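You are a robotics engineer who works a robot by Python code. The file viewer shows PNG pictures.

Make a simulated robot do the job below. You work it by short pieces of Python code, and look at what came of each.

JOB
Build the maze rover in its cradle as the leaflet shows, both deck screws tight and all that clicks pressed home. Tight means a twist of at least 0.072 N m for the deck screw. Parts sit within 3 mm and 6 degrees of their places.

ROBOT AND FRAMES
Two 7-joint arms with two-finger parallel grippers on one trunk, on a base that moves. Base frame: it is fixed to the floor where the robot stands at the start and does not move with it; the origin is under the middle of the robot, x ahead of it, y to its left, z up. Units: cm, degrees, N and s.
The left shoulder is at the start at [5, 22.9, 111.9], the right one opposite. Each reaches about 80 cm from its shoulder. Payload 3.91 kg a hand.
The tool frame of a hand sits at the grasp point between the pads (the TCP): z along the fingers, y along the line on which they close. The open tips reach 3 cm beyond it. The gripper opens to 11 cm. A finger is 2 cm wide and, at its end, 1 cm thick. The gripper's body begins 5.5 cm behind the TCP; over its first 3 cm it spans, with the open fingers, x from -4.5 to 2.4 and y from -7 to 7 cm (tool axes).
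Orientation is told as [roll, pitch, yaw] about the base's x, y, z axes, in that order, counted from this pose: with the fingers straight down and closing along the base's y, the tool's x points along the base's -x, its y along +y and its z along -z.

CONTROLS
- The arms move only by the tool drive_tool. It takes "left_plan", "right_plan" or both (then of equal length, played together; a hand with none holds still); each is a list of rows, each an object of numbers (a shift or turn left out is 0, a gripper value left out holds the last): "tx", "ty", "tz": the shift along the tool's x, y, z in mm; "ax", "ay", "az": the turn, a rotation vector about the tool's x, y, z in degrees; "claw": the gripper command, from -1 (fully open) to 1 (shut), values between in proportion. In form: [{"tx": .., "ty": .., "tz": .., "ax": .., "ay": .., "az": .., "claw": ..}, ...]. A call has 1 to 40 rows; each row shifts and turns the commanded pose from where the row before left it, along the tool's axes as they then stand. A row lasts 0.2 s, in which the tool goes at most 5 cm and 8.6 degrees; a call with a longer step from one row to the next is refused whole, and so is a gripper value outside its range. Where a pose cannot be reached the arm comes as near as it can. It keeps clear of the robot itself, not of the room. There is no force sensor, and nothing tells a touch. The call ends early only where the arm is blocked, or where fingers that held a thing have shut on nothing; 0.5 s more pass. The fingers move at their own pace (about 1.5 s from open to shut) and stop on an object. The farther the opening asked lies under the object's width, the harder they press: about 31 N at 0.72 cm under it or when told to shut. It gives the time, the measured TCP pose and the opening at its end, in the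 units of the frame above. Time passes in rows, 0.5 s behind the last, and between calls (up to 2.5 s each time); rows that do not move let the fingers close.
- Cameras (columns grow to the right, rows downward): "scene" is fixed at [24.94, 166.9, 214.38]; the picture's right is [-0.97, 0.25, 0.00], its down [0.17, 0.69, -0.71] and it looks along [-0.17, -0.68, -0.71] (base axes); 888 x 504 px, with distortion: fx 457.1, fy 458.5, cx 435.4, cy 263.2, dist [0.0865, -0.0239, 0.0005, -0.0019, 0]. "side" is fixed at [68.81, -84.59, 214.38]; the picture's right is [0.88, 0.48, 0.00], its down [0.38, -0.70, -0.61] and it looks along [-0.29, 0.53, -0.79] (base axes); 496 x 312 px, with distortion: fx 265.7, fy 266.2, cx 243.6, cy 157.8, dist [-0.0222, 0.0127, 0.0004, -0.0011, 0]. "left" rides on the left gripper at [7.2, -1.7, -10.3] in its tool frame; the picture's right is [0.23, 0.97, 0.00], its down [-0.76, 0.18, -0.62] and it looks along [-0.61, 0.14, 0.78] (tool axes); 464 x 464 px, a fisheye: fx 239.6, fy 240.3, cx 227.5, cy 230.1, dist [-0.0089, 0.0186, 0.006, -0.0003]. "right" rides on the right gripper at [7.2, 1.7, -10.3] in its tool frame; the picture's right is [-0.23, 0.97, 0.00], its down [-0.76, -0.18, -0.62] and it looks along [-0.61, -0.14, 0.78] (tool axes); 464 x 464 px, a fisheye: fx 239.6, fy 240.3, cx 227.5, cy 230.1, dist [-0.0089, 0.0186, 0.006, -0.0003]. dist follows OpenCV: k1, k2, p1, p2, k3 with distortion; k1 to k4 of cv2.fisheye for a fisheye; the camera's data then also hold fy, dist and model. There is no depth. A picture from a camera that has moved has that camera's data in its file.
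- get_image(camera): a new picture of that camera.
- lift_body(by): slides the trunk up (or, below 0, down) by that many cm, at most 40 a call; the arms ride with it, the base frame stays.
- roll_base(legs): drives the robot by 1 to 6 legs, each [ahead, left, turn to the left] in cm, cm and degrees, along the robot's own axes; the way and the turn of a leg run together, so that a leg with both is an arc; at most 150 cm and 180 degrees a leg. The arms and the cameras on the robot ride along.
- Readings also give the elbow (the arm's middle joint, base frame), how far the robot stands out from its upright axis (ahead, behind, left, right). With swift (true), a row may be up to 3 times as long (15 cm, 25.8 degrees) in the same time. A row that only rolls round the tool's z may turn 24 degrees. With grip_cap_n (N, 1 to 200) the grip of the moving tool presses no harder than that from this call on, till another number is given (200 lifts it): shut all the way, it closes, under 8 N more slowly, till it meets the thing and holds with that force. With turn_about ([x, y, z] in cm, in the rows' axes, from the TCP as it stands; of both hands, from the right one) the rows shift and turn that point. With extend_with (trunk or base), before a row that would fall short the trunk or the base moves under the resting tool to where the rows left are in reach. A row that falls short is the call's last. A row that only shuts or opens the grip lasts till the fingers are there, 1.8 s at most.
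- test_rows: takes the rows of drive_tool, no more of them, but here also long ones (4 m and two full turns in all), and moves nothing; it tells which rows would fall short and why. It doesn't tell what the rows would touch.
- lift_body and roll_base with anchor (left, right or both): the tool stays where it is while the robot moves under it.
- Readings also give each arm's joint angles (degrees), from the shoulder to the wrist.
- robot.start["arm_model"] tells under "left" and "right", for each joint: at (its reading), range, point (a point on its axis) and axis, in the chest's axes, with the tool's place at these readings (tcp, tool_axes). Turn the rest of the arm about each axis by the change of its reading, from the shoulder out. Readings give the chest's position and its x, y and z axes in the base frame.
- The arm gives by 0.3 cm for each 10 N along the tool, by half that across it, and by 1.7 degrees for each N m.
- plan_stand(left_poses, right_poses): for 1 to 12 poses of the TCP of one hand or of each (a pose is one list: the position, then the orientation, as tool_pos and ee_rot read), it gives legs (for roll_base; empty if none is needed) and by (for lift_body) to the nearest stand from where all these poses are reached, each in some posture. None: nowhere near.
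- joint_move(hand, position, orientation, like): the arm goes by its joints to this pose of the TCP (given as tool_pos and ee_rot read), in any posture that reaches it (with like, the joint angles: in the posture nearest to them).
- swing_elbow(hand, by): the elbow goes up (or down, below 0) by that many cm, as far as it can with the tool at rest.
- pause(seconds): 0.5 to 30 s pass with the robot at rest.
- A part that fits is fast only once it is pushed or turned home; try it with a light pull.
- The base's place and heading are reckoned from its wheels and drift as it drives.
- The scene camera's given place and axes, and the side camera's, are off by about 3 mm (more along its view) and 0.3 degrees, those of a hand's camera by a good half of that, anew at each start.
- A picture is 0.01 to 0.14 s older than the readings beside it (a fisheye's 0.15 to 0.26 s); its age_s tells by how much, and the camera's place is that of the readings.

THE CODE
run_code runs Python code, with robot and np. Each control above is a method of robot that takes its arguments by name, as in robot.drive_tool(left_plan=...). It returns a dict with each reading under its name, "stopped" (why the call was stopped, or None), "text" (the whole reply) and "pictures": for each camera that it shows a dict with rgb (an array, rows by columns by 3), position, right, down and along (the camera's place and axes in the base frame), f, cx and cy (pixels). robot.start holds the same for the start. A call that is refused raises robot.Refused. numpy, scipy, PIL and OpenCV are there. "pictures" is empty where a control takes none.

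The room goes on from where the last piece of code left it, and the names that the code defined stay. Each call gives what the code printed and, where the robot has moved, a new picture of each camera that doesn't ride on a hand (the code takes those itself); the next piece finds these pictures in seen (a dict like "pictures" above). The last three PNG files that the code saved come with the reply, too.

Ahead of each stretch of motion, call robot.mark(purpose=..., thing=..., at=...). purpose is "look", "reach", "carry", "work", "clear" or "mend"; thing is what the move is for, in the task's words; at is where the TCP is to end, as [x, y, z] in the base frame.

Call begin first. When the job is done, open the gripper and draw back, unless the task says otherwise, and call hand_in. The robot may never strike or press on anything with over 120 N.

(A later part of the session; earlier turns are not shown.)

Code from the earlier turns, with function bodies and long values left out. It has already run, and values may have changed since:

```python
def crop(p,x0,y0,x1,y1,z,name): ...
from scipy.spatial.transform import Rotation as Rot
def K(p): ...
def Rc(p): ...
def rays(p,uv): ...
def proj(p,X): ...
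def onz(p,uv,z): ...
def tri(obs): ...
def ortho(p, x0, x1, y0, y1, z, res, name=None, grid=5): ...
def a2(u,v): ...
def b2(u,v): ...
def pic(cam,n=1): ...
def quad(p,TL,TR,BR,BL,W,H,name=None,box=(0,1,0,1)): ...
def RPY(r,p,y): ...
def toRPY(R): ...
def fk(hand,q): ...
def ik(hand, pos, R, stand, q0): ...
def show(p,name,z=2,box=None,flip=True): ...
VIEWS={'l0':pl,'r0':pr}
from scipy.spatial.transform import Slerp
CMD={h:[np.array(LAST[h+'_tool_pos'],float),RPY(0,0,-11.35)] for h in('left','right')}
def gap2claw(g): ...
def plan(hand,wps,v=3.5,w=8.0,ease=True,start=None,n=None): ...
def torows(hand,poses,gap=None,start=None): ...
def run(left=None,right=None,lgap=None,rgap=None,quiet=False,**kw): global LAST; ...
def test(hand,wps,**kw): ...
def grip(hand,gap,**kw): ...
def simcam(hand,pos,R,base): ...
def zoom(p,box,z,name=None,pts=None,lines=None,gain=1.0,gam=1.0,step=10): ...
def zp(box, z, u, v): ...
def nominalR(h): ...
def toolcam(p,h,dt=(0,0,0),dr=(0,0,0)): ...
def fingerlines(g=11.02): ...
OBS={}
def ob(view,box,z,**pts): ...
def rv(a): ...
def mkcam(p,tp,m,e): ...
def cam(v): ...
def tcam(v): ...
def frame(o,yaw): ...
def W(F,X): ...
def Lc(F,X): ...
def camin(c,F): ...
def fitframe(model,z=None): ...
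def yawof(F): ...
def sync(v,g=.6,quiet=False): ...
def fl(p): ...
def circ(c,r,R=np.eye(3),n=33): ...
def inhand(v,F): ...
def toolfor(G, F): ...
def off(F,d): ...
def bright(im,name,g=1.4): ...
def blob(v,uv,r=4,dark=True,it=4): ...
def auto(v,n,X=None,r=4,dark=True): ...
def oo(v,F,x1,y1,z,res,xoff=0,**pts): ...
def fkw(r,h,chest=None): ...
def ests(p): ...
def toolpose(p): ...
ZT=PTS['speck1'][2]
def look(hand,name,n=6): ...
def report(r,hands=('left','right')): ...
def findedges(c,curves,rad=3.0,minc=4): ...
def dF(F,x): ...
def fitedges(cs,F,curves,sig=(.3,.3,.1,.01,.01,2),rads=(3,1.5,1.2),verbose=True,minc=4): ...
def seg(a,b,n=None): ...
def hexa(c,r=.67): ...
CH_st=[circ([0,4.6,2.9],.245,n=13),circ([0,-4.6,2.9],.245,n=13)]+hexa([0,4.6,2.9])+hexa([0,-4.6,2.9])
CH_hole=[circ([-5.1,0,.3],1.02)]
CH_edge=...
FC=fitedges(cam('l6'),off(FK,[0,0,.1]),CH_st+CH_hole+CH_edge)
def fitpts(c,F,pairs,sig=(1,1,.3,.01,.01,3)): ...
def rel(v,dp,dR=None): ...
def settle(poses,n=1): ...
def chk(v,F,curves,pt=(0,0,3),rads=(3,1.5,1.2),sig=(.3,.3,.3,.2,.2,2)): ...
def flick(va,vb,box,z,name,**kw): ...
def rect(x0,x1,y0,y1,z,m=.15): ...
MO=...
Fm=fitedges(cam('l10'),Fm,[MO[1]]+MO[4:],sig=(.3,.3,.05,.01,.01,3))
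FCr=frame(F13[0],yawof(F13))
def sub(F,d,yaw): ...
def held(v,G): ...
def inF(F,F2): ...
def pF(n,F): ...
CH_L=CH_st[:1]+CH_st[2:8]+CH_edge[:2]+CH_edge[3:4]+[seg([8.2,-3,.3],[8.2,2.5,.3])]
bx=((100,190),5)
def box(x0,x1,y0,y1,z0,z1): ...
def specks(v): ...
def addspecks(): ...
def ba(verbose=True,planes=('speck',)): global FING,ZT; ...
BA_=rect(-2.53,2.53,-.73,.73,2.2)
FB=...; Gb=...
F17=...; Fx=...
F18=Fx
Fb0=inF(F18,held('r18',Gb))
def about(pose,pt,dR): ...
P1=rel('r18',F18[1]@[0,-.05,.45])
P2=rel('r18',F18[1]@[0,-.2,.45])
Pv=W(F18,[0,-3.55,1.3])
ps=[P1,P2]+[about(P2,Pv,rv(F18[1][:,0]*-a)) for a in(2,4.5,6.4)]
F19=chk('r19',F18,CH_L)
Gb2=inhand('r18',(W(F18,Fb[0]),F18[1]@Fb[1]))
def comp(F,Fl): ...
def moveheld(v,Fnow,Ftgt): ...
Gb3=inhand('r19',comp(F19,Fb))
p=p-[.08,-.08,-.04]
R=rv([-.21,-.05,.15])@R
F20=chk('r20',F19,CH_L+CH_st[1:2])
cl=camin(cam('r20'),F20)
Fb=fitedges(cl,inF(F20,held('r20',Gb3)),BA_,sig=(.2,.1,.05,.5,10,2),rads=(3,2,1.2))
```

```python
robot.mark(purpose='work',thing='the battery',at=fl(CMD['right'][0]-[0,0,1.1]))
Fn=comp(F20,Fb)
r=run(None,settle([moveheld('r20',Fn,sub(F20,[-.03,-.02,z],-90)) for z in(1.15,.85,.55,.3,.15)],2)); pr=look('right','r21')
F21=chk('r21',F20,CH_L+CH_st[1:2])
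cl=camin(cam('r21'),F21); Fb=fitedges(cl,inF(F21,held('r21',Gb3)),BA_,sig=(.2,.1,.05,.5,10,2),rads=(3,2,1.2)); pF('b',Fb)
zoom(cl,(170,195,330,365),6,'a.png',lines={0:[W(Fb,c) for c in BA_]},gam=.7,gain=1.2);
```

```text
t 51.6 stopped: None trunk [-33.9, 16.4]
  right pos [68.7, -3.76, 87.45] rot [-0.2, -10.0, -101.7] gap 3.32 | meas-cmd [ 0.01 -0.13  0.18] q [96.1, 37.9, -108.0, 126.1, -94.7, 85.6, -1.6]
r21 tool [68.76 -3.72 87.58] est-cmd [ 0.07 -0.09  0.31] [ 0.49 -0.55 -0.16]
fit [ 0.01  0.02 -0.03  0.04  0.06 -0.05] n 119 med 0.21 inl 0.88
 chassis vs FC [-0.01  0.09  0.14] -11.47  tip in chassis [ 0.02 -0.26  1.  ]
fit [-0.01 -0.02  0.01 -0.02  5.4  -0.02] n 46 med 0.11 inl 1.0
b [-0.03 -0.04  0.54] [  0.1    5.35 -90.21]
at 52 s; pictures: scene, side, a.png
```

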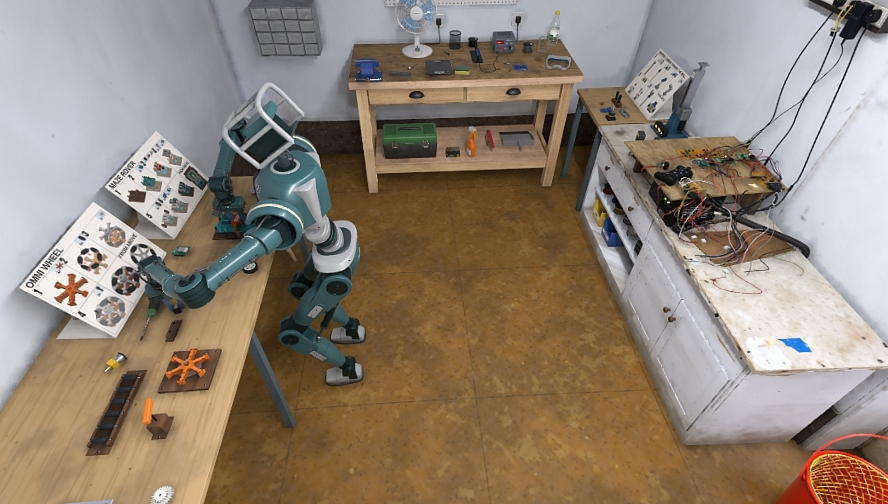

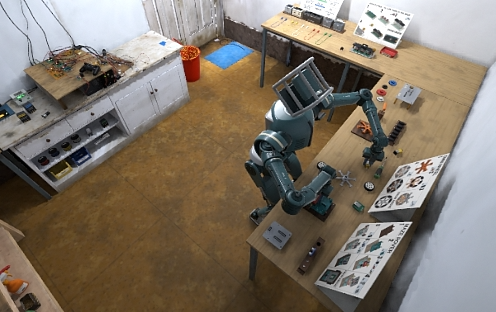

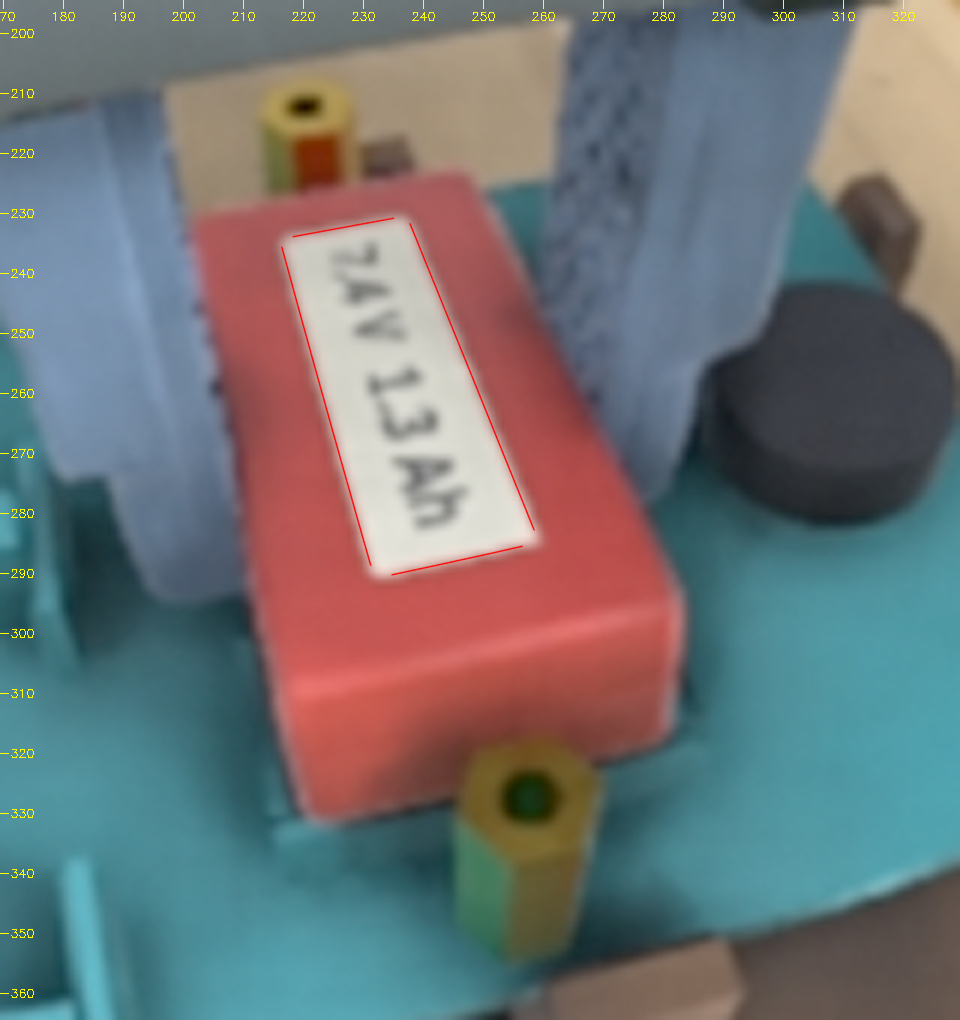

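```python
BB=BA_+[seg([-3.3,1.65,2.15],[-.6,1.65,2.15]),seg([-3.3,-1.65,2.15],[-1,-1.65,2.15]),seg([3.4,-1.3,2.15],[3.4,1.3,2.15]),seg([-3.45,-1.65,.4],[-3.45,-1.65,2]),seg([-3.45,1.65,.4],[-3.45,1.65,2]),seg([1.5,-1.65,2.15],[3.2,-1.65,2.15])]
def learn(c,F,curves,rad=2):
    """move each model point onto the edge seen in this view (at the same range)"""
    out=[cv.copy() for cv in curves]; E=findedges(c,[W(F,cv) for cv in curves],rad)
    for ci in range(len(curves)):
        D=[]
        for e in E:
            if e[0]==ci:
                X=W(F,curves[ci][e[1]]); X2=c['position']+rays(c,e[2])[0]*np.linalg.norm(X-c['position']); D.append(F[1].T@(X2-X))
        if D: out[ci]=curves[ci]+np.median(D,0)
    return out
BB2=learn(tcam('r17'),Gb,BB)
for v,ang in(('r16',0),('r17',0),('r18',6.3),('r19',10.3),('r20',10.6),('r21',15.7)):
    G=fitedges(tcam(v),(Gb[0],Gb[1]@rv([0,ang,0])),BB2,sig=(1,.1,1,.3,10,1),rads=(2,1.5,1.2),verbose=False)
    pF(v+' slip',inF(Gb,G))
    if v!='r16':
        Fb=inF({'r17':F17,'r18':F18,'r19':F19,'r20':F20,'r21':F21}[v],held(v,G)); print('    far,near',W(Fb,[[3.5,0,0],[-3.5,0,0]]).round(2).tolist())
ims=[ortho(camin(cam(v),Fx),-2.6,2.6,2.6,4.6,1.4,170,grid=.5) for v,Fx in(('r11',chk('r11',F21,CH_L)),('r18',F18),('r19',F19),('r20',F20),('r21',F21))]
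bright(np.hstack(ims),'a.png',1.5)
```

```text
r16 slip [0.02 0.   0.04] [-0.02 -0.51 -0.09]
r17 slip [-0.01  0.    0.  ] [-0.02  0.18 -0.07]
    far,near [[0.12, -3.43, 1.89], [0.13, 3.57, 1.93]]
r18 slip [-0.14  0.    0.14] [-0.04  6.82 -0.09]
    far,near [[0.04, -3.19, 0.34], [0.04, 3.75, 1.27]]
r19 slip [-0.23  0.01  0.22] [-0.02 11.19 -0.03]
    far,near [[0.05, -3.32, 0.59], [0.04, 3.65, 1.27]]
r20 slip [-0.25  0.01  0.22] [-0.01 12.01 -0.07]
    far,near [[0.03, -3.25, 1.53], [0.04, 3.75, 1.73]]
r21 slip [-0.3   0.    0.33] [-0.03 16.72 -0.09]
    far,near [[-0.01, -3.2, 0.47], [0.05, 3.75, 1.25]]
fit [-0.1  -0.04  0.   -0.01 -0.1   0.25] n 108 med 0.17 inl 0.92
 chassis vs FC [-0.11  0.05  0.14] -11.23  tip in chassis [-5.2  0.1  2.5]
at 52 s; pictures: a.png
```

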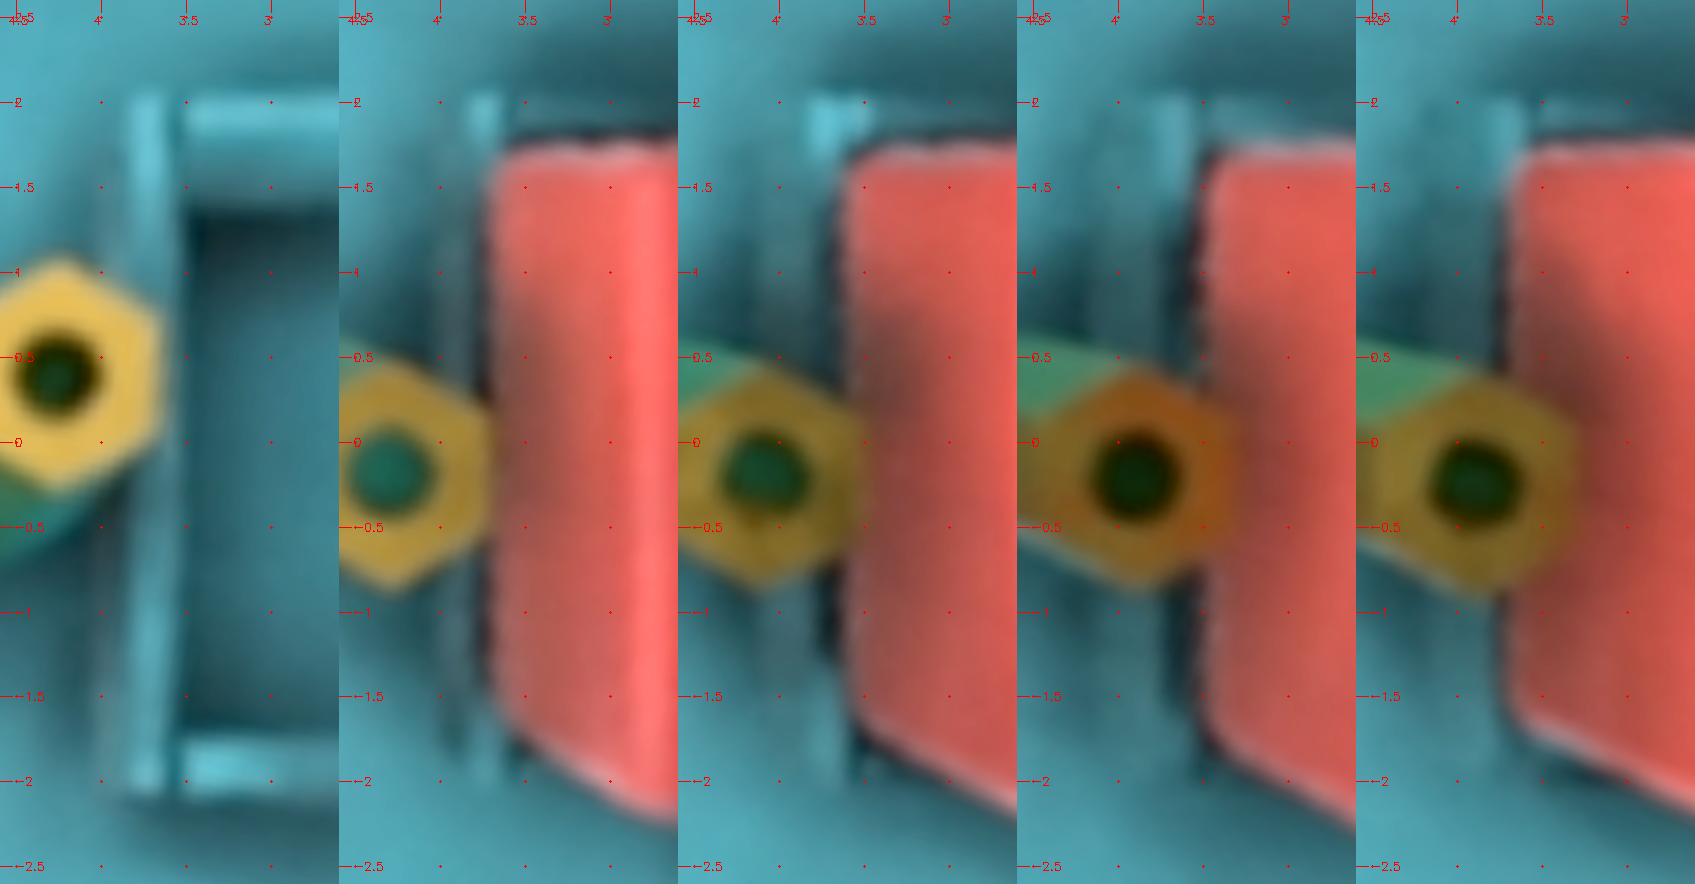

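```python
Gb4=G; Fn=held('r21',Gb4); p0,R0=CMD['right']
def tgt(z,y=-.03):
    p,R=toolfor(Gb4,sub(F21,[0,y,z],-90)); return (p-[.06,-.07,-.03],rv([-.12,.41,0])@R)
p,R=tgt(1.5)
robot.mark(purpose='mend',thing='the battery',at=fl(tgt(.3)[0]))
r=run(None,settle([(p0+[0,0,.45],R0),(p,R),tgt(1.35),tgt(1.0),tgt(.65),tgt(.35)],2)); pr=look('right','r22')
F22=chk('r22',F21,CH_L+CH_st[1:2])
G=fitedges(tcam('r22'),Gb4,BB2,sig=(1,.1,1,.3,10,1),rads=(3,1.5,1.2)); pF('slip',inF(Gb4,G)); pF('b',inF(F22,held('r22',G)))
zoom(VIEWS['r22'],(170,195,330,365),6,'a.png',gam=.7,gain=1.2);
```

```text
t 53.3 stopped: None trunk [-33.9, 16.4]
  right pos [68.7, -3.61, 87.14] rot [-0.7, -16.6, -101.1] gap 3.32 | meas-cmd [ 0.01 -0.    0.05] q [96.7, 32.3, -110.7, 123.5, -93.9, 89.3, 0.6]
r22 tool [68.77 -3.6  87.08] est-cmd [ 0.07  0.01 -0.  ] [-0.06 -0.06 -0.11]
fit [-0.02  0.12  0.01  0.06  0.01  0.03] n 114 med 0.13 inl 0.87
 chassis vs FC [-0.03  0.22  0.14] -11.45  tip in chassis [ 0.   -0.6   0.57]
fit [ 0.01 -0.   -0.01  0.    0.52  0.02] n 93 med 0.11 inl 0.96
slip [ 0.01 -0.   -0.01] [0.   0.52 0.02]
b [-0.01 -0.09  0.36] [ -0.29   0.21 -90.12]
at 53 s; pictures: scene, side, a.png
```

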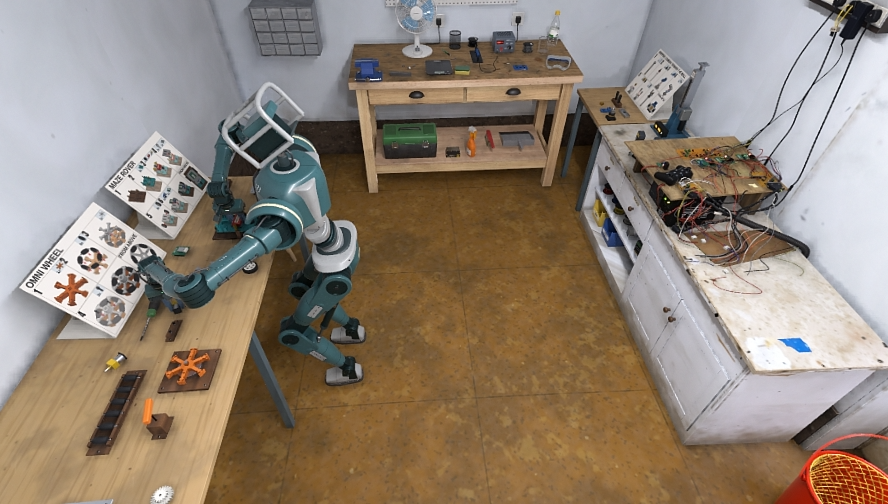

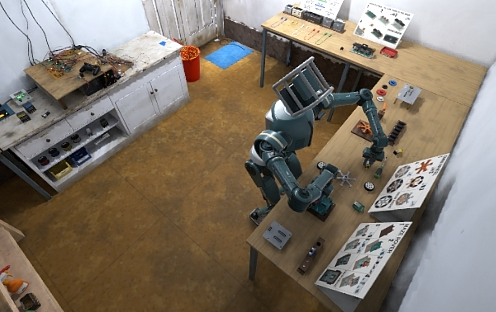

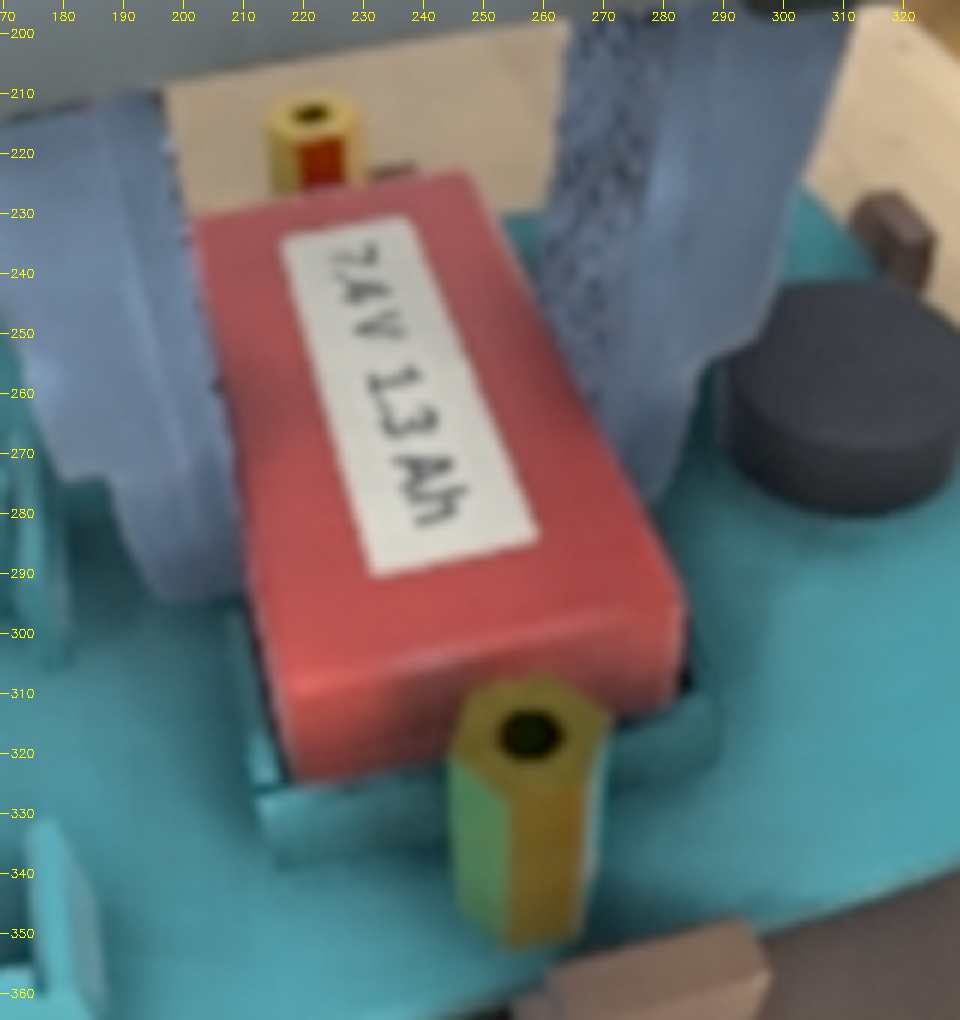

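```python
robot.mark(purpose='work',thing='the battery',at=fl(CMD['right'][0]))
r=run(None,settle([rel('r22',np.array([0,0,-z])) for z in(.4,.7)],1)); pr=look('right','r23')
F23=chk('r23',F22,CH_L+CH_st[1:2])
G=fitedges(tcam('r23'),G,BB2,sig=(1,.1,1,.3,10,1),rads=(3,1.5,1.2)); pF('b',inF(F23,held('r23',G)))
dz=(toolpose(pr)[0]-pr['cmd'][0])[2]
r=run(None,settle([rel('r23',np.array([0,0,z])) for z in(dz*.7,dz+.3)],2)); pr=look('right','r24')
F24=chk('r24',off(F23,[0,0,.1]),CH_L+CH_st[1:2])
G=fitedges(tcam('r24'),G,BB2,sig=(1,.1,1,.3,10,1),rads=(3,1.5,1.2)); pF('b',inF(F24,held('r24',G)))
flick('r23','r24',(150,195,370,385),4,'a.png')
```

```text
t 54.0 stopped: None trunk [-33.9, 16.4]
  right pos [68.68, -3.61, 87.1] rot [-0.2, -16.7, -101.2] gap 3.32 | meas-cmd [-0.01 -0.    0.71] q [96.5, 32.4, -110.8, 123.5, -94.4, 89.3, 0.7]
r23 tool [68.72 -3.65 86.99] est-cmd [ 0.02 -0.04  0.61] [-0.24 -0.35 -0.1 ]
fit [-0.02 -0.06 -0.06  0.02 -0.   -0.03] n 112 med 0.16 inl 0.88
 chassis vs FC [-0.05  0.15  0.08] -11.48  tip in chassis [ 0.   -0.61  0.54]
fit [ 0.01  0.   -0.    0.01 -0.02 -0.01] n 93 med 0.12 inl 0.98
b [-0.01 -0.1   0.33] [  0.04   0.05 -90.09]
t 54.9 stopped: None trunk [-33.9, 16.4]
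  right pos [68.71, -3.61, 87.16] rot [-0.8, -16.6, -100.9] gap 3.32 | meas-cmd [ 0.02 -0.   -0.13] q [96.7, 32.4, -110.6, 123.4, -93.8, 89.4, 0.4]
r24 tool [68.76 -3.65 87.12] est-cmd [ 0.07 -0.04 -0.18] [-0.06  0.05 -0.01]
fit [ 0.02  0.01 -0.01  0.04  0.02  0.05] n 112 med 0.13 inl 0.88
 chassis vs FC [-0.03  0.16  0.18] -11.43  tip in chassis [ 0.   -0.61  0.57]
fit [-0.    0.   -0.    0.01  0.04  0.04] n 93 med 0.13 inl 0.99
b [-0.01 -0.1   0.35] [ -0.37   0.15 -90.01]
at 55 s; pictures: scene, side, a.png
```

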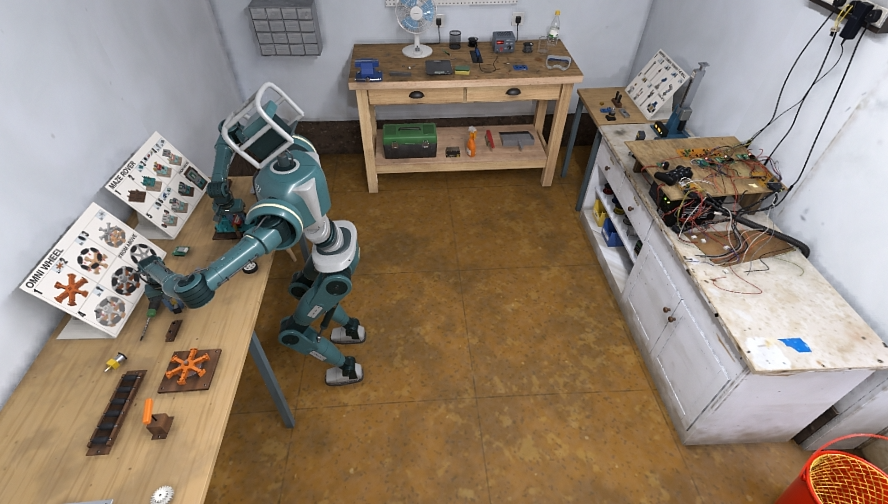

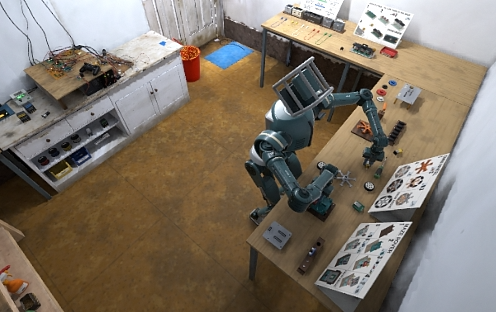

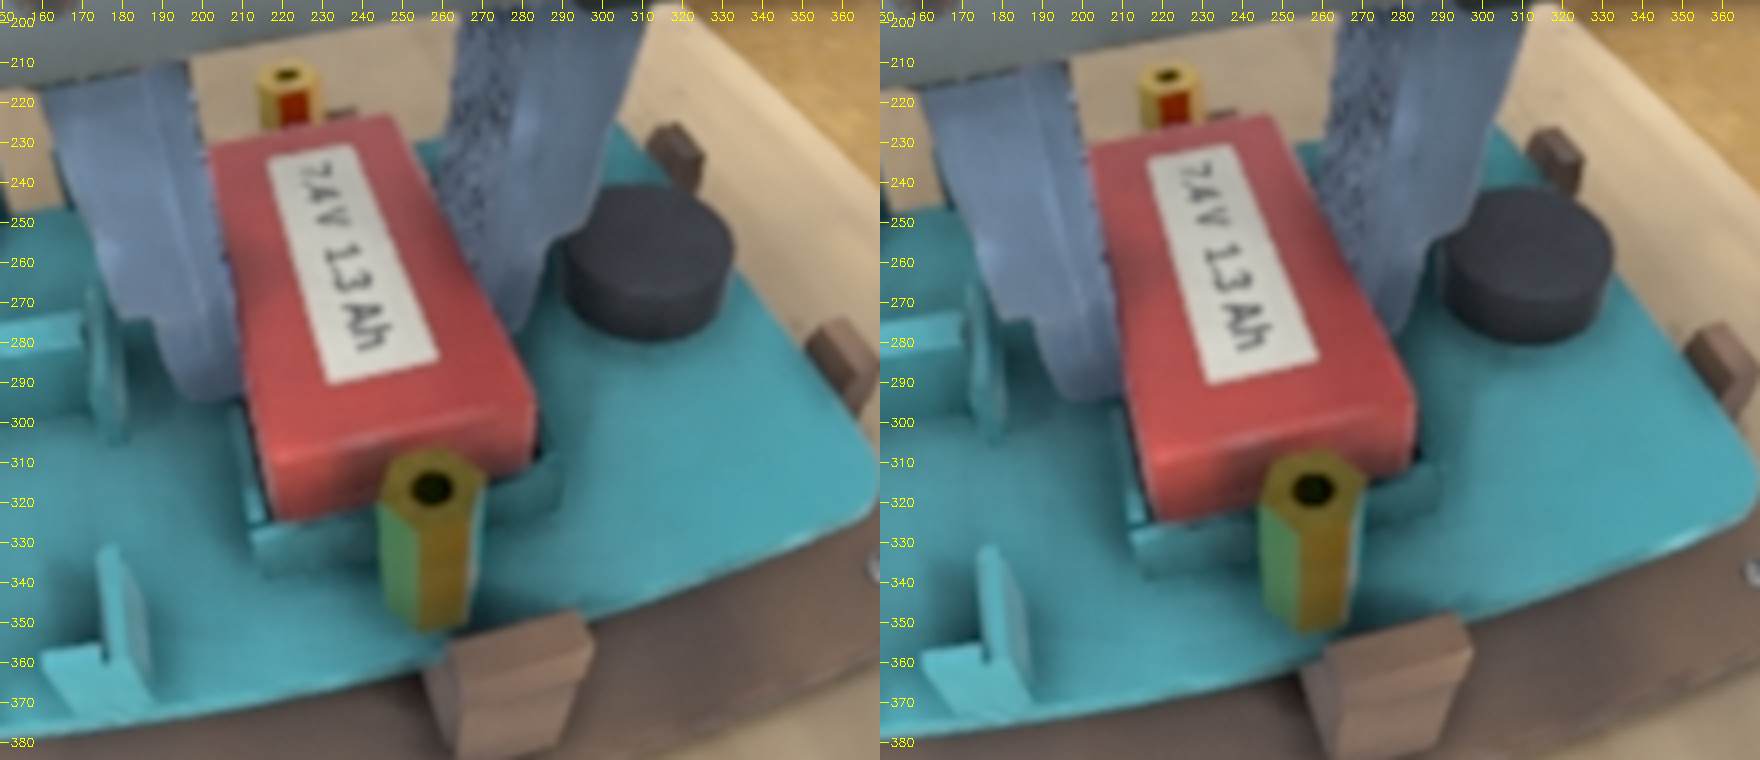

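```python
r=run(None,settle([rel('r24',np.array([0,0,.3]))],2)); pr=look('right','r25')
F25=chk('r25',off(F24,[0,0,.1]),CH_L+CH_st[1:2],sig=(.3,.3,.3,1,2,2))
G=fitedges(tcam('r25'),G,BB2,sig=(1,.1,1,.3,10,1),rads=(3,1.5,1.2)); pF('b',inF(F25,held('r25',G)))
flick('r24','r25',(150,195,370,385),4,'a.png')
```

```text
t 55.6 stopped: None trunk [-33.9, 16.4]
  right pos [68.71, -3.64, 87.39] rot [-0.8, -16.6, -100.9] gap 3.32 | meas-cmd [ 0.02 -0.03 -0.2 ] q [97.0, 32.5, -110.3, 123.6, -93.4, 89.7, 0.3]
r25 tool [68.74 -3.63 87.39] est-cmd [ 0.04 -0.02 -0.2 ] [-0.09  0.07  0.01]
fit [-0.03  0.02 -0.14  0.05  0.02 -0.01] n 112 med 0.15 inl 0.9
 chassis vs FC [-0.06  0.18  0.13] -11.44  tip in chassis [ 0.01 -0.61  0.89]
fit [-0.02  0.    0.01  0.01  0.2  -0.02] n 93 med 0.12 inl 0.97
b [-0.   -0.08  0.68] [ -0.35   0.27 -90.  ]
at 56 s; pictures: scene, side, a.png
```

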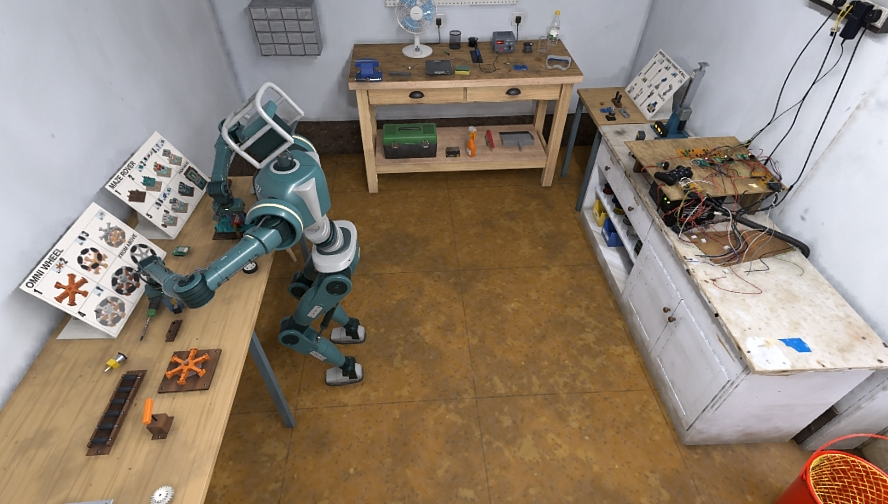

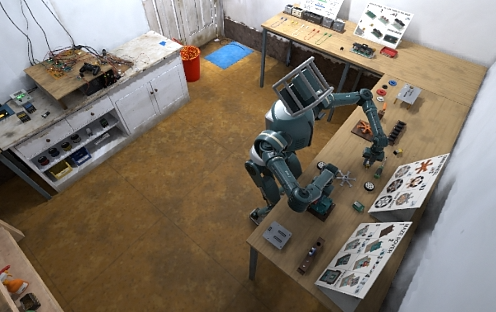

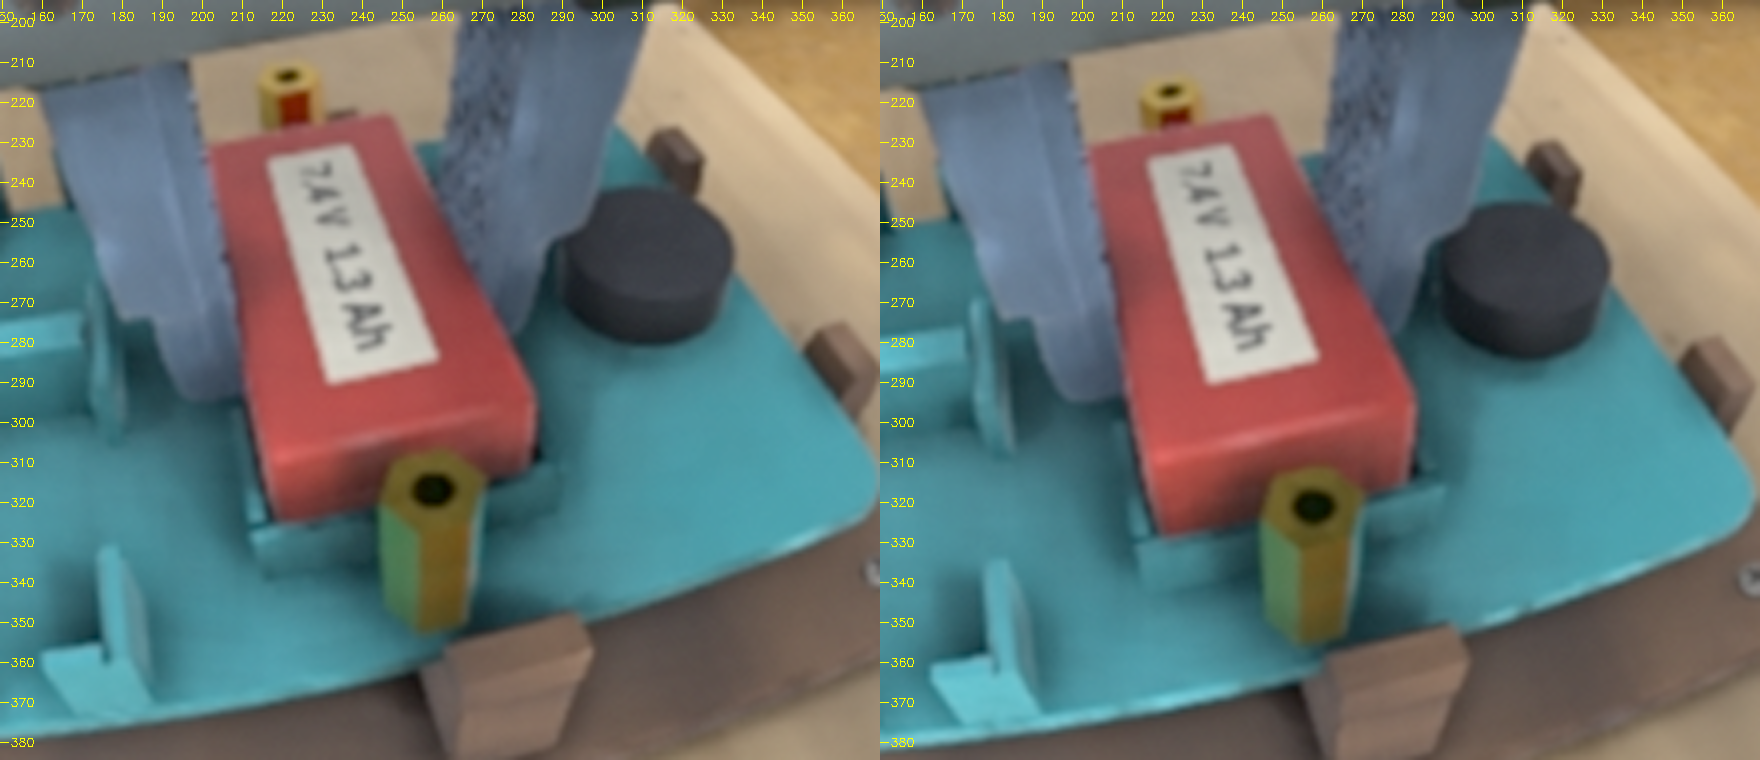

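```python
robot.mark(purpose='work',thing='the battery',at=fl(W(F25,[0,0,4.2])))
P1=rel('r25',np.array([0,0,-.5])); Ru=RPY(0,0,yawof(F25)-90); pu=W(F25,[0,0,4.2])-[.06,-.04,-.1]
r=run(None,[P1,P1],rgap={1:4.2},quiet=True)
b=plan('right',[(pu,Ru)]); r=run(None,settle(b,1),rgap={len(b):0}); pr=look('right','r26')
F26=chk('r26',F25,CH_L)
G=fitedges(tcam('r26'),inhand('r26',sub(F26,[0,0,.3],-90)),BB2,sig=(1,.1,1,.3,10,1),rads=(3,1.5,1.2)); pF('b',inF(F26,held('r26',G)))
r=run(None,settle([rel('r26',np.array([0,0,-z])) for z in(.45,.85)],1)); pr=look('right','r27')
F27=chk('r27',F26,CH_L); G=fitedges(tcam('r27'),G,BB2,sig=(1,.1,1,.3,10,1),rads=(3,1.5,1.2)); pF('b',inF(F27,held('r27',G)))
dz=(toolpose(pr)[0]-pr['cmd'][0])[2]
r=run(None,settle([rel('r27',np.array([0,0,z])) for z in(dz*.7,dz+.45)],2)); pr=look('right','r28')
F28=chk('r28',off(F27,[0,0,.1]),CH_L); G=fitedges(tcam('r28'),G,BB2,sig=(1,.1,1,.3,10,1),rads=(3,1.5,1.2)); pF('b',inF(F28,held('r28',G)))
flick('r27','r28',(150,195,370,385),4,'a.png')
```

```text
t 58.0 stopped: None trunk [-33.9, 16.4]
  right pos [68.65, -3.8, 87.91] rot [0.1, 0.1, -101.4] gap 3.3 | meas-cmd [ 0.05  0.05 -0.02] q [95.0, 46.0, -106.2, 128.9, -95.4, 77.9, -6.8]
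r26 tool [68.71 -3.82 87.91] est-cmd [ 0.11  0.03 -0.02] [ 0.09 -0.12 -0.03]
fit [ 0.09 -0.1  -0.01 -0.01 -0.02  0.57] n 104 med 0.19 inl 0.85
 chassis vs FC [0.03 0.08 0.12] -10.87  tip in chassis [-0.03  0.17  1.29]
fit [ 0.03 -0.06  0.01 -0.02 -0.37 -0.35] n 93 med 0.1 inl 0.99
b [-0.06 -0.03  0.31] [ -0.02  -0.37 -90.35]
t 58.7 stopped: None trunk [-33.9, 16.4]
  right pos [68.64, -3.79, 87.88] rot [0.3, 0.1, -101.5] gap 3.3 | meas-cmd [0.04 0.06 0.8 ] q [94.7, 45.9, -106.2, 128.8, -95.7, 77.9, -6.8]
r27 tool [68.72 -3.77 87.87] est-cmd [0.12 0.08 0.79] [ 0.01 -0.26 -0.01]
fit [ 0.02  0.04 -0.02  0.   -0.04 -0.33] n 106 med 0.17 inl 0.85
 chassis vs FC [0.04 0.12 0.1 ] -11.2  tip in chassis [-0.04  0.18  1.27]
fit [ 0.02  0.   -0.03 -0.04 -0.24 -0.  ] n 93 med 0.13 inl 1.0
b [-0.06 -0.04  0.27] [  0.07  -0.65 -90.  ]
t 59.6 stopped: None trunk [-33.9, 16.4]
  right pos [68.5, -3.88, 88.36] rot [0.2, 0.1, -101.6] gap 3.3 | meas-cmd [-0.1  -0.03  0.04] q [95.2, 46.1, -105.7, 129.4, -95.0, 78.4, -6.5]
r28 tool [68.58 -3.81 88.3 ] est-cmd [-0.02  0.04 -0.03] [ 0.02 -0.18 -0.13]
fit [-0.15 -0.08  0.02 -0.    0.03 -0.06] n 107 med 0.2 inl 0.87
 chassis vs FC [-0.11  0.04  0.22] -11.26  tip in chassis [-0.03  0.19  1.57]
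fit [-0.02  0.01  0.03 -0.01  0.15 -0.14] n 92 med 0.14 inl 0.96
b [-0.05 -0.02  0.6 ] [  0.01  -0.49 -90.2 ]
at 60 s; pictures: scene, side, a.png
```

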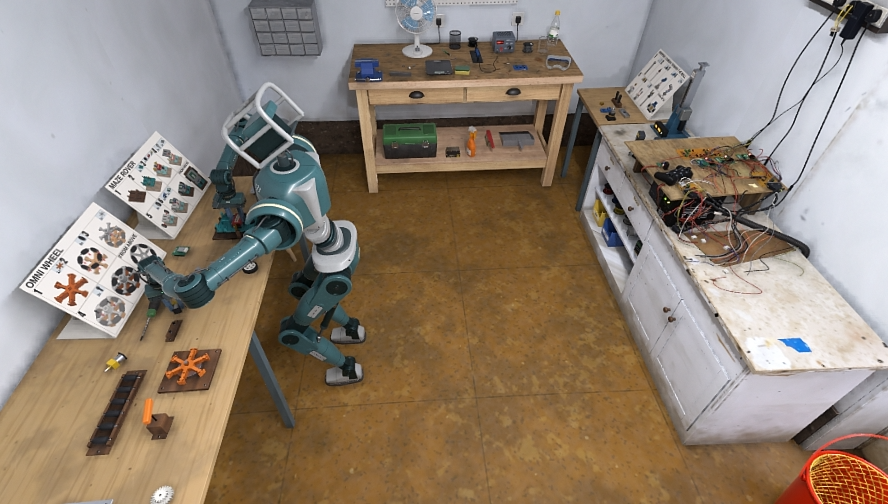

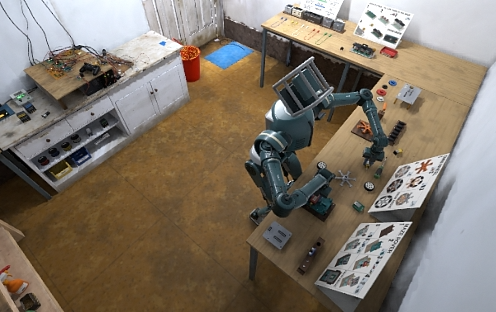

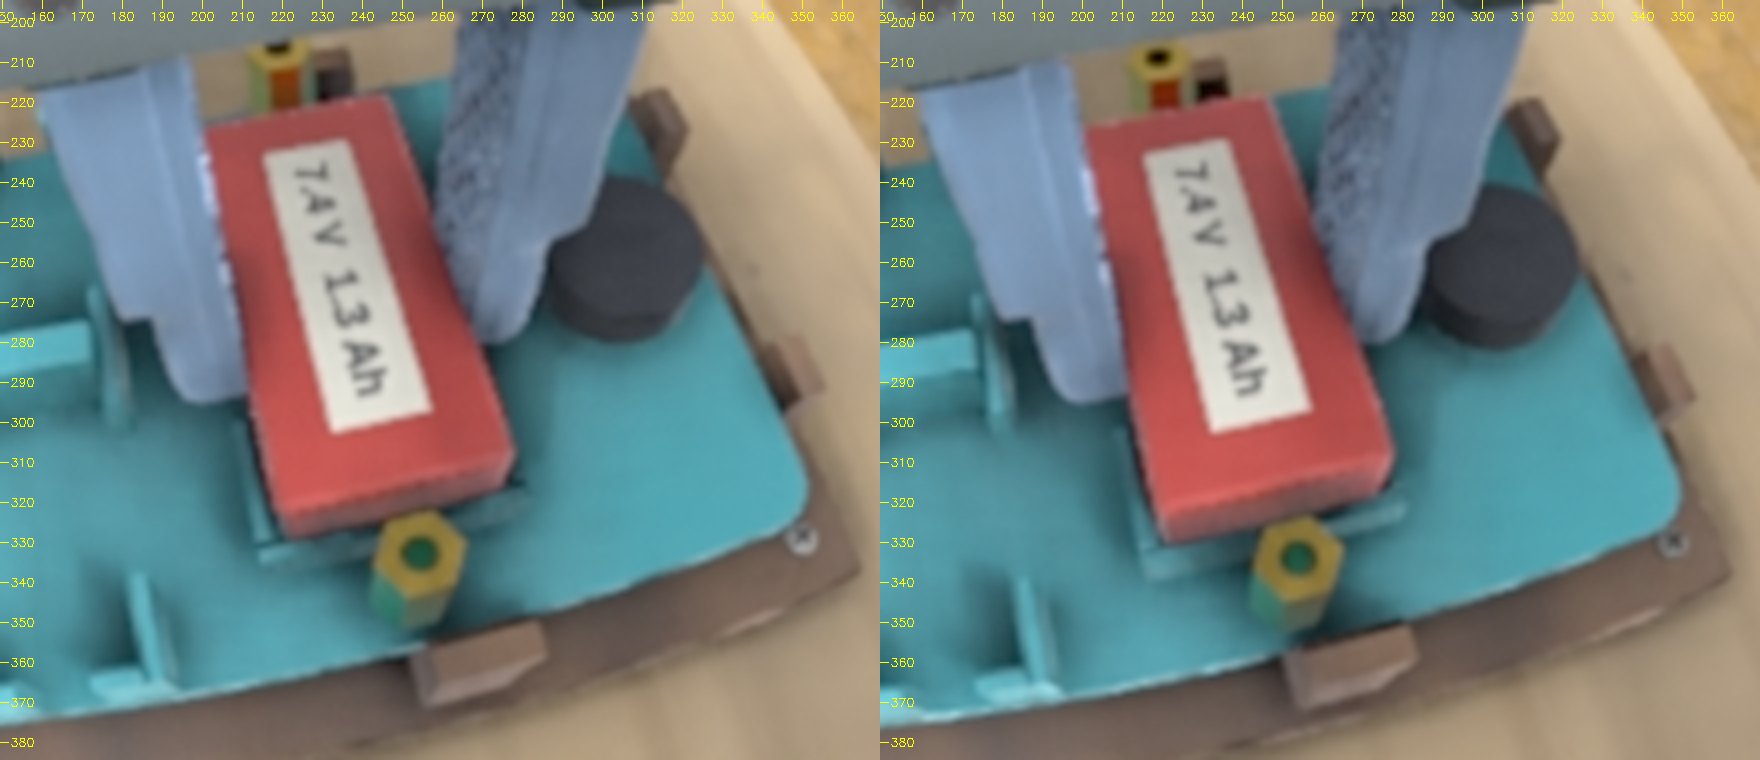

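```python
P1=rel('r28',np.array([0,0,-.36]))
robot.mark(purpose='clear',thing='the battery',at=fl(P1[0]+[0,0,4]))
r=run(None,[P1,P1],rgap={1:4.4})
FCr=frame(W(FC,[-.07,.07,.14]),-11.26)
FD0=fitframe({'d_sL':(0,4.6,0),'d_sR':(0,-4.6,0),'d_pL':(7.55,4,0)})
pd=W(FD0,[3.7,0,7.5]); Rd=RPY(0,0,yawof(FD0)); p,R=CMD['right']
wr=[(p+[0,-.3,3],R),(p+[-2,-10,5.5],RPY(0,0,-75)),(pd+[0,1,1.5],RPY(0,0,-16)),(pd,Rd)]
test('right',wr+[(pd-[0,0,4.3],Rd)])
Fm=fitedges(cam('l10'),frame([Fm[0][0],Fm[0][1],ZT],yawof(Fm)),[MO[1]]+MO[4:],sig=(.3,.3,.03,.01,.01,3)); Gm=inhand('l10',Fm); pF('Gm',Gm)
Fm9=fitedges([cam('l9'),cam('l8')],Fm,MO[1:],sig=(.3,.3,.3,.01,.01,3)); print(Fm9[0],ZT)
p1,R1=toolfor(Gm,sub(FCr,[5.22,-4.05,2.4],-90)); p0,R0=CMD['left']
wl=[(p0+[0,-.3,4],R0),(p0+[-3,-8,9],R0),(p1+[2,8,4],R1),(p1+[0,.3,2.5],R1),(p1,R1)]
test('left',wl+[(p1-[0,0,3],R1)])
```

```text
t 60.3 stopped: None trunk [-33.9, 16.4]
  right pos [68.59, -3.79, 87.93] rot [0.2, 0.1, -101.6] gap 4.43 | meas-cmd [-0.01  0.06 -0.03] q [94.7, 46.1, -106.0, 129.2, -95.7, 78.1, -6.5]
frame [ 55.89 -31.06  82.5 ] -11.33 {'d_sL': [0.03, 4.59, -0.01], 'd_sR': [0.02, -4.57, 0.05], 'd_pL': [7.5, 3.98, -0.04]}
every row is in reach
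fit [-0.05 -0.02 -0.01 -0.    0.   -0.  ] n 40 med 0.25 inl 1.0
Gm [-1.42 -0.02  3.36] [179.81   0.17 179.66]
fit [ 0.04 -0.04 -0.09  0.    0.    0.11] n 104 med 0.16 inl 0.97
[89.33700826 35.20608371 79.9607922 ] 80.0579390376277
left hand would fall short: row 3, 4, 5, 6 (row 3: the arm would meet the other arm; short by 0.7 cm and 0.0 degrees; the last pose is in reach with the trunk moved by -30.0 cm; with extend_with the robot looks for a place from which the rows are in reach)
at 60 s; pictures: scene, side
```

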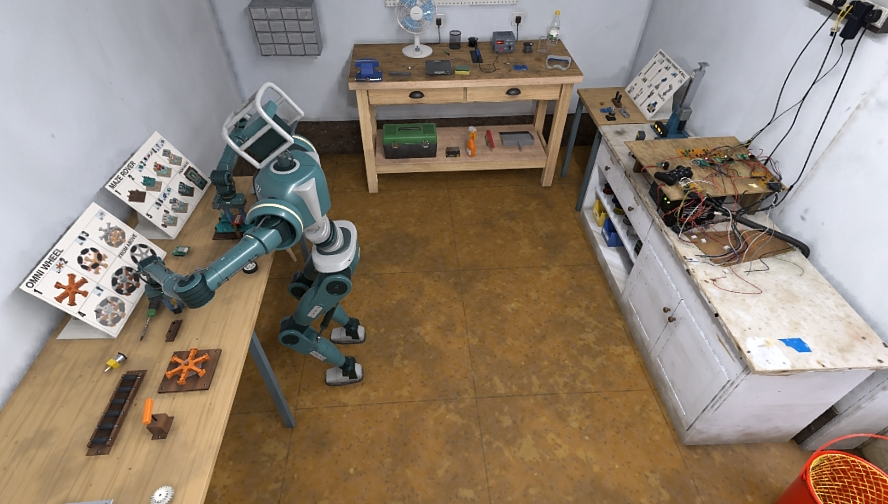

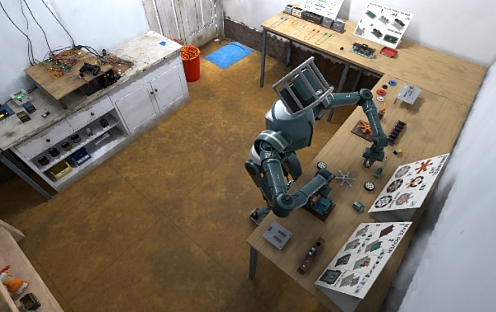

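```python
def test2(a,b):
    n=max(len(a),len(b)); a=list(a)+[a[-1]]*(n-len(a)); b=list(b)+[b[-1]]*(n-len(b))
    t=robot.test_rows(left_plan=torows('left',a),right_plan=torows('right',b))['text']; print(t); return t.startswith('every')
a=settle(plan('left',wl),2); b=plan('right',wr)
if test2(a,b):
    robot.mark(purpose='carry',thing='the first motor',at=fl(p1-[0,0,2.1]))
    r=run(a,b,rgap={3:6.5}); pl=look('left','l11'); pr=look('right','r29')
    CH_M=CH_st+CH_edge[:2]+CH_edge[3:4]+[seg([8.2,-1,.3],[8.2,2.5,.3])]
    Fl=chk('l11',FCr,CH_M)
    MV=[MO[1]]+MO[4:]
    G=fitedges(tcam('l11'),Gm,MV,sig=(.3,.3,.02,.01,.01,3)); pF('m',inF(Fl,held('l11',G)))
    zoom(camin(cam('l11'),Fl),(150,190,420,440),5,'a.png',lines={1:CH_M,0:[W(inF(Fl,held('l11',G)),c) for c in MV],3:box(3.97,6.47,-.4,.4,1.9,1.9)[:1]},gam=.8,gain=1.2)
    show(pr,'b.png')
```

```text
every row is in reach
t 64.4 stopped: None trunk [-33.9, 16.4]
  left pos [73.2, -7.56, 89.18] rot [0.2, 0.1, -101.7] gap 2.32 | meas-cmd [-0.04  0.02 -0.22] q [88.9, -17.4, -96.1, 67.6, 91.0, -84.4, -5.4]
  right pos [59.41, -31.72, 89.86] rot [0.2, -0.1, -11.1] gap 6.5 | meas-cmd [-0.11  0.07 -0.14] q [101.3, 100.5, -106.2, 122.3, -94.3, 86.7, -158.0]
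l11 tool [73.22 -7.58 89.16] est-cmd [-0.02  0.   -0.24] [-0.02 -0.01 -0.17]
r29 tool [ 59.47 -31.71  89.84] est-cmd [-0.05  0.08 -0.16] [ 0.19 -0.11  0.24]
fit [-0.06 -0.06 -0.17  0.02  0.11  0.  ] n 130 med 0.22 inl 0.8
 chassis vs FC [-0.13  0.01 -0.03] -11.26  tip in chassis [ 5.28 -2.57  2.7 ]
fit [-0.01  0.01 -0.   -0.    0.    0.64] n 39 med 0.28 inl 0.92
m [ 5.26 -3.98  2.34] [  0.12  -0.04 -89.54]
at 64 s; pictures: scene, side, a.png, b.png
```

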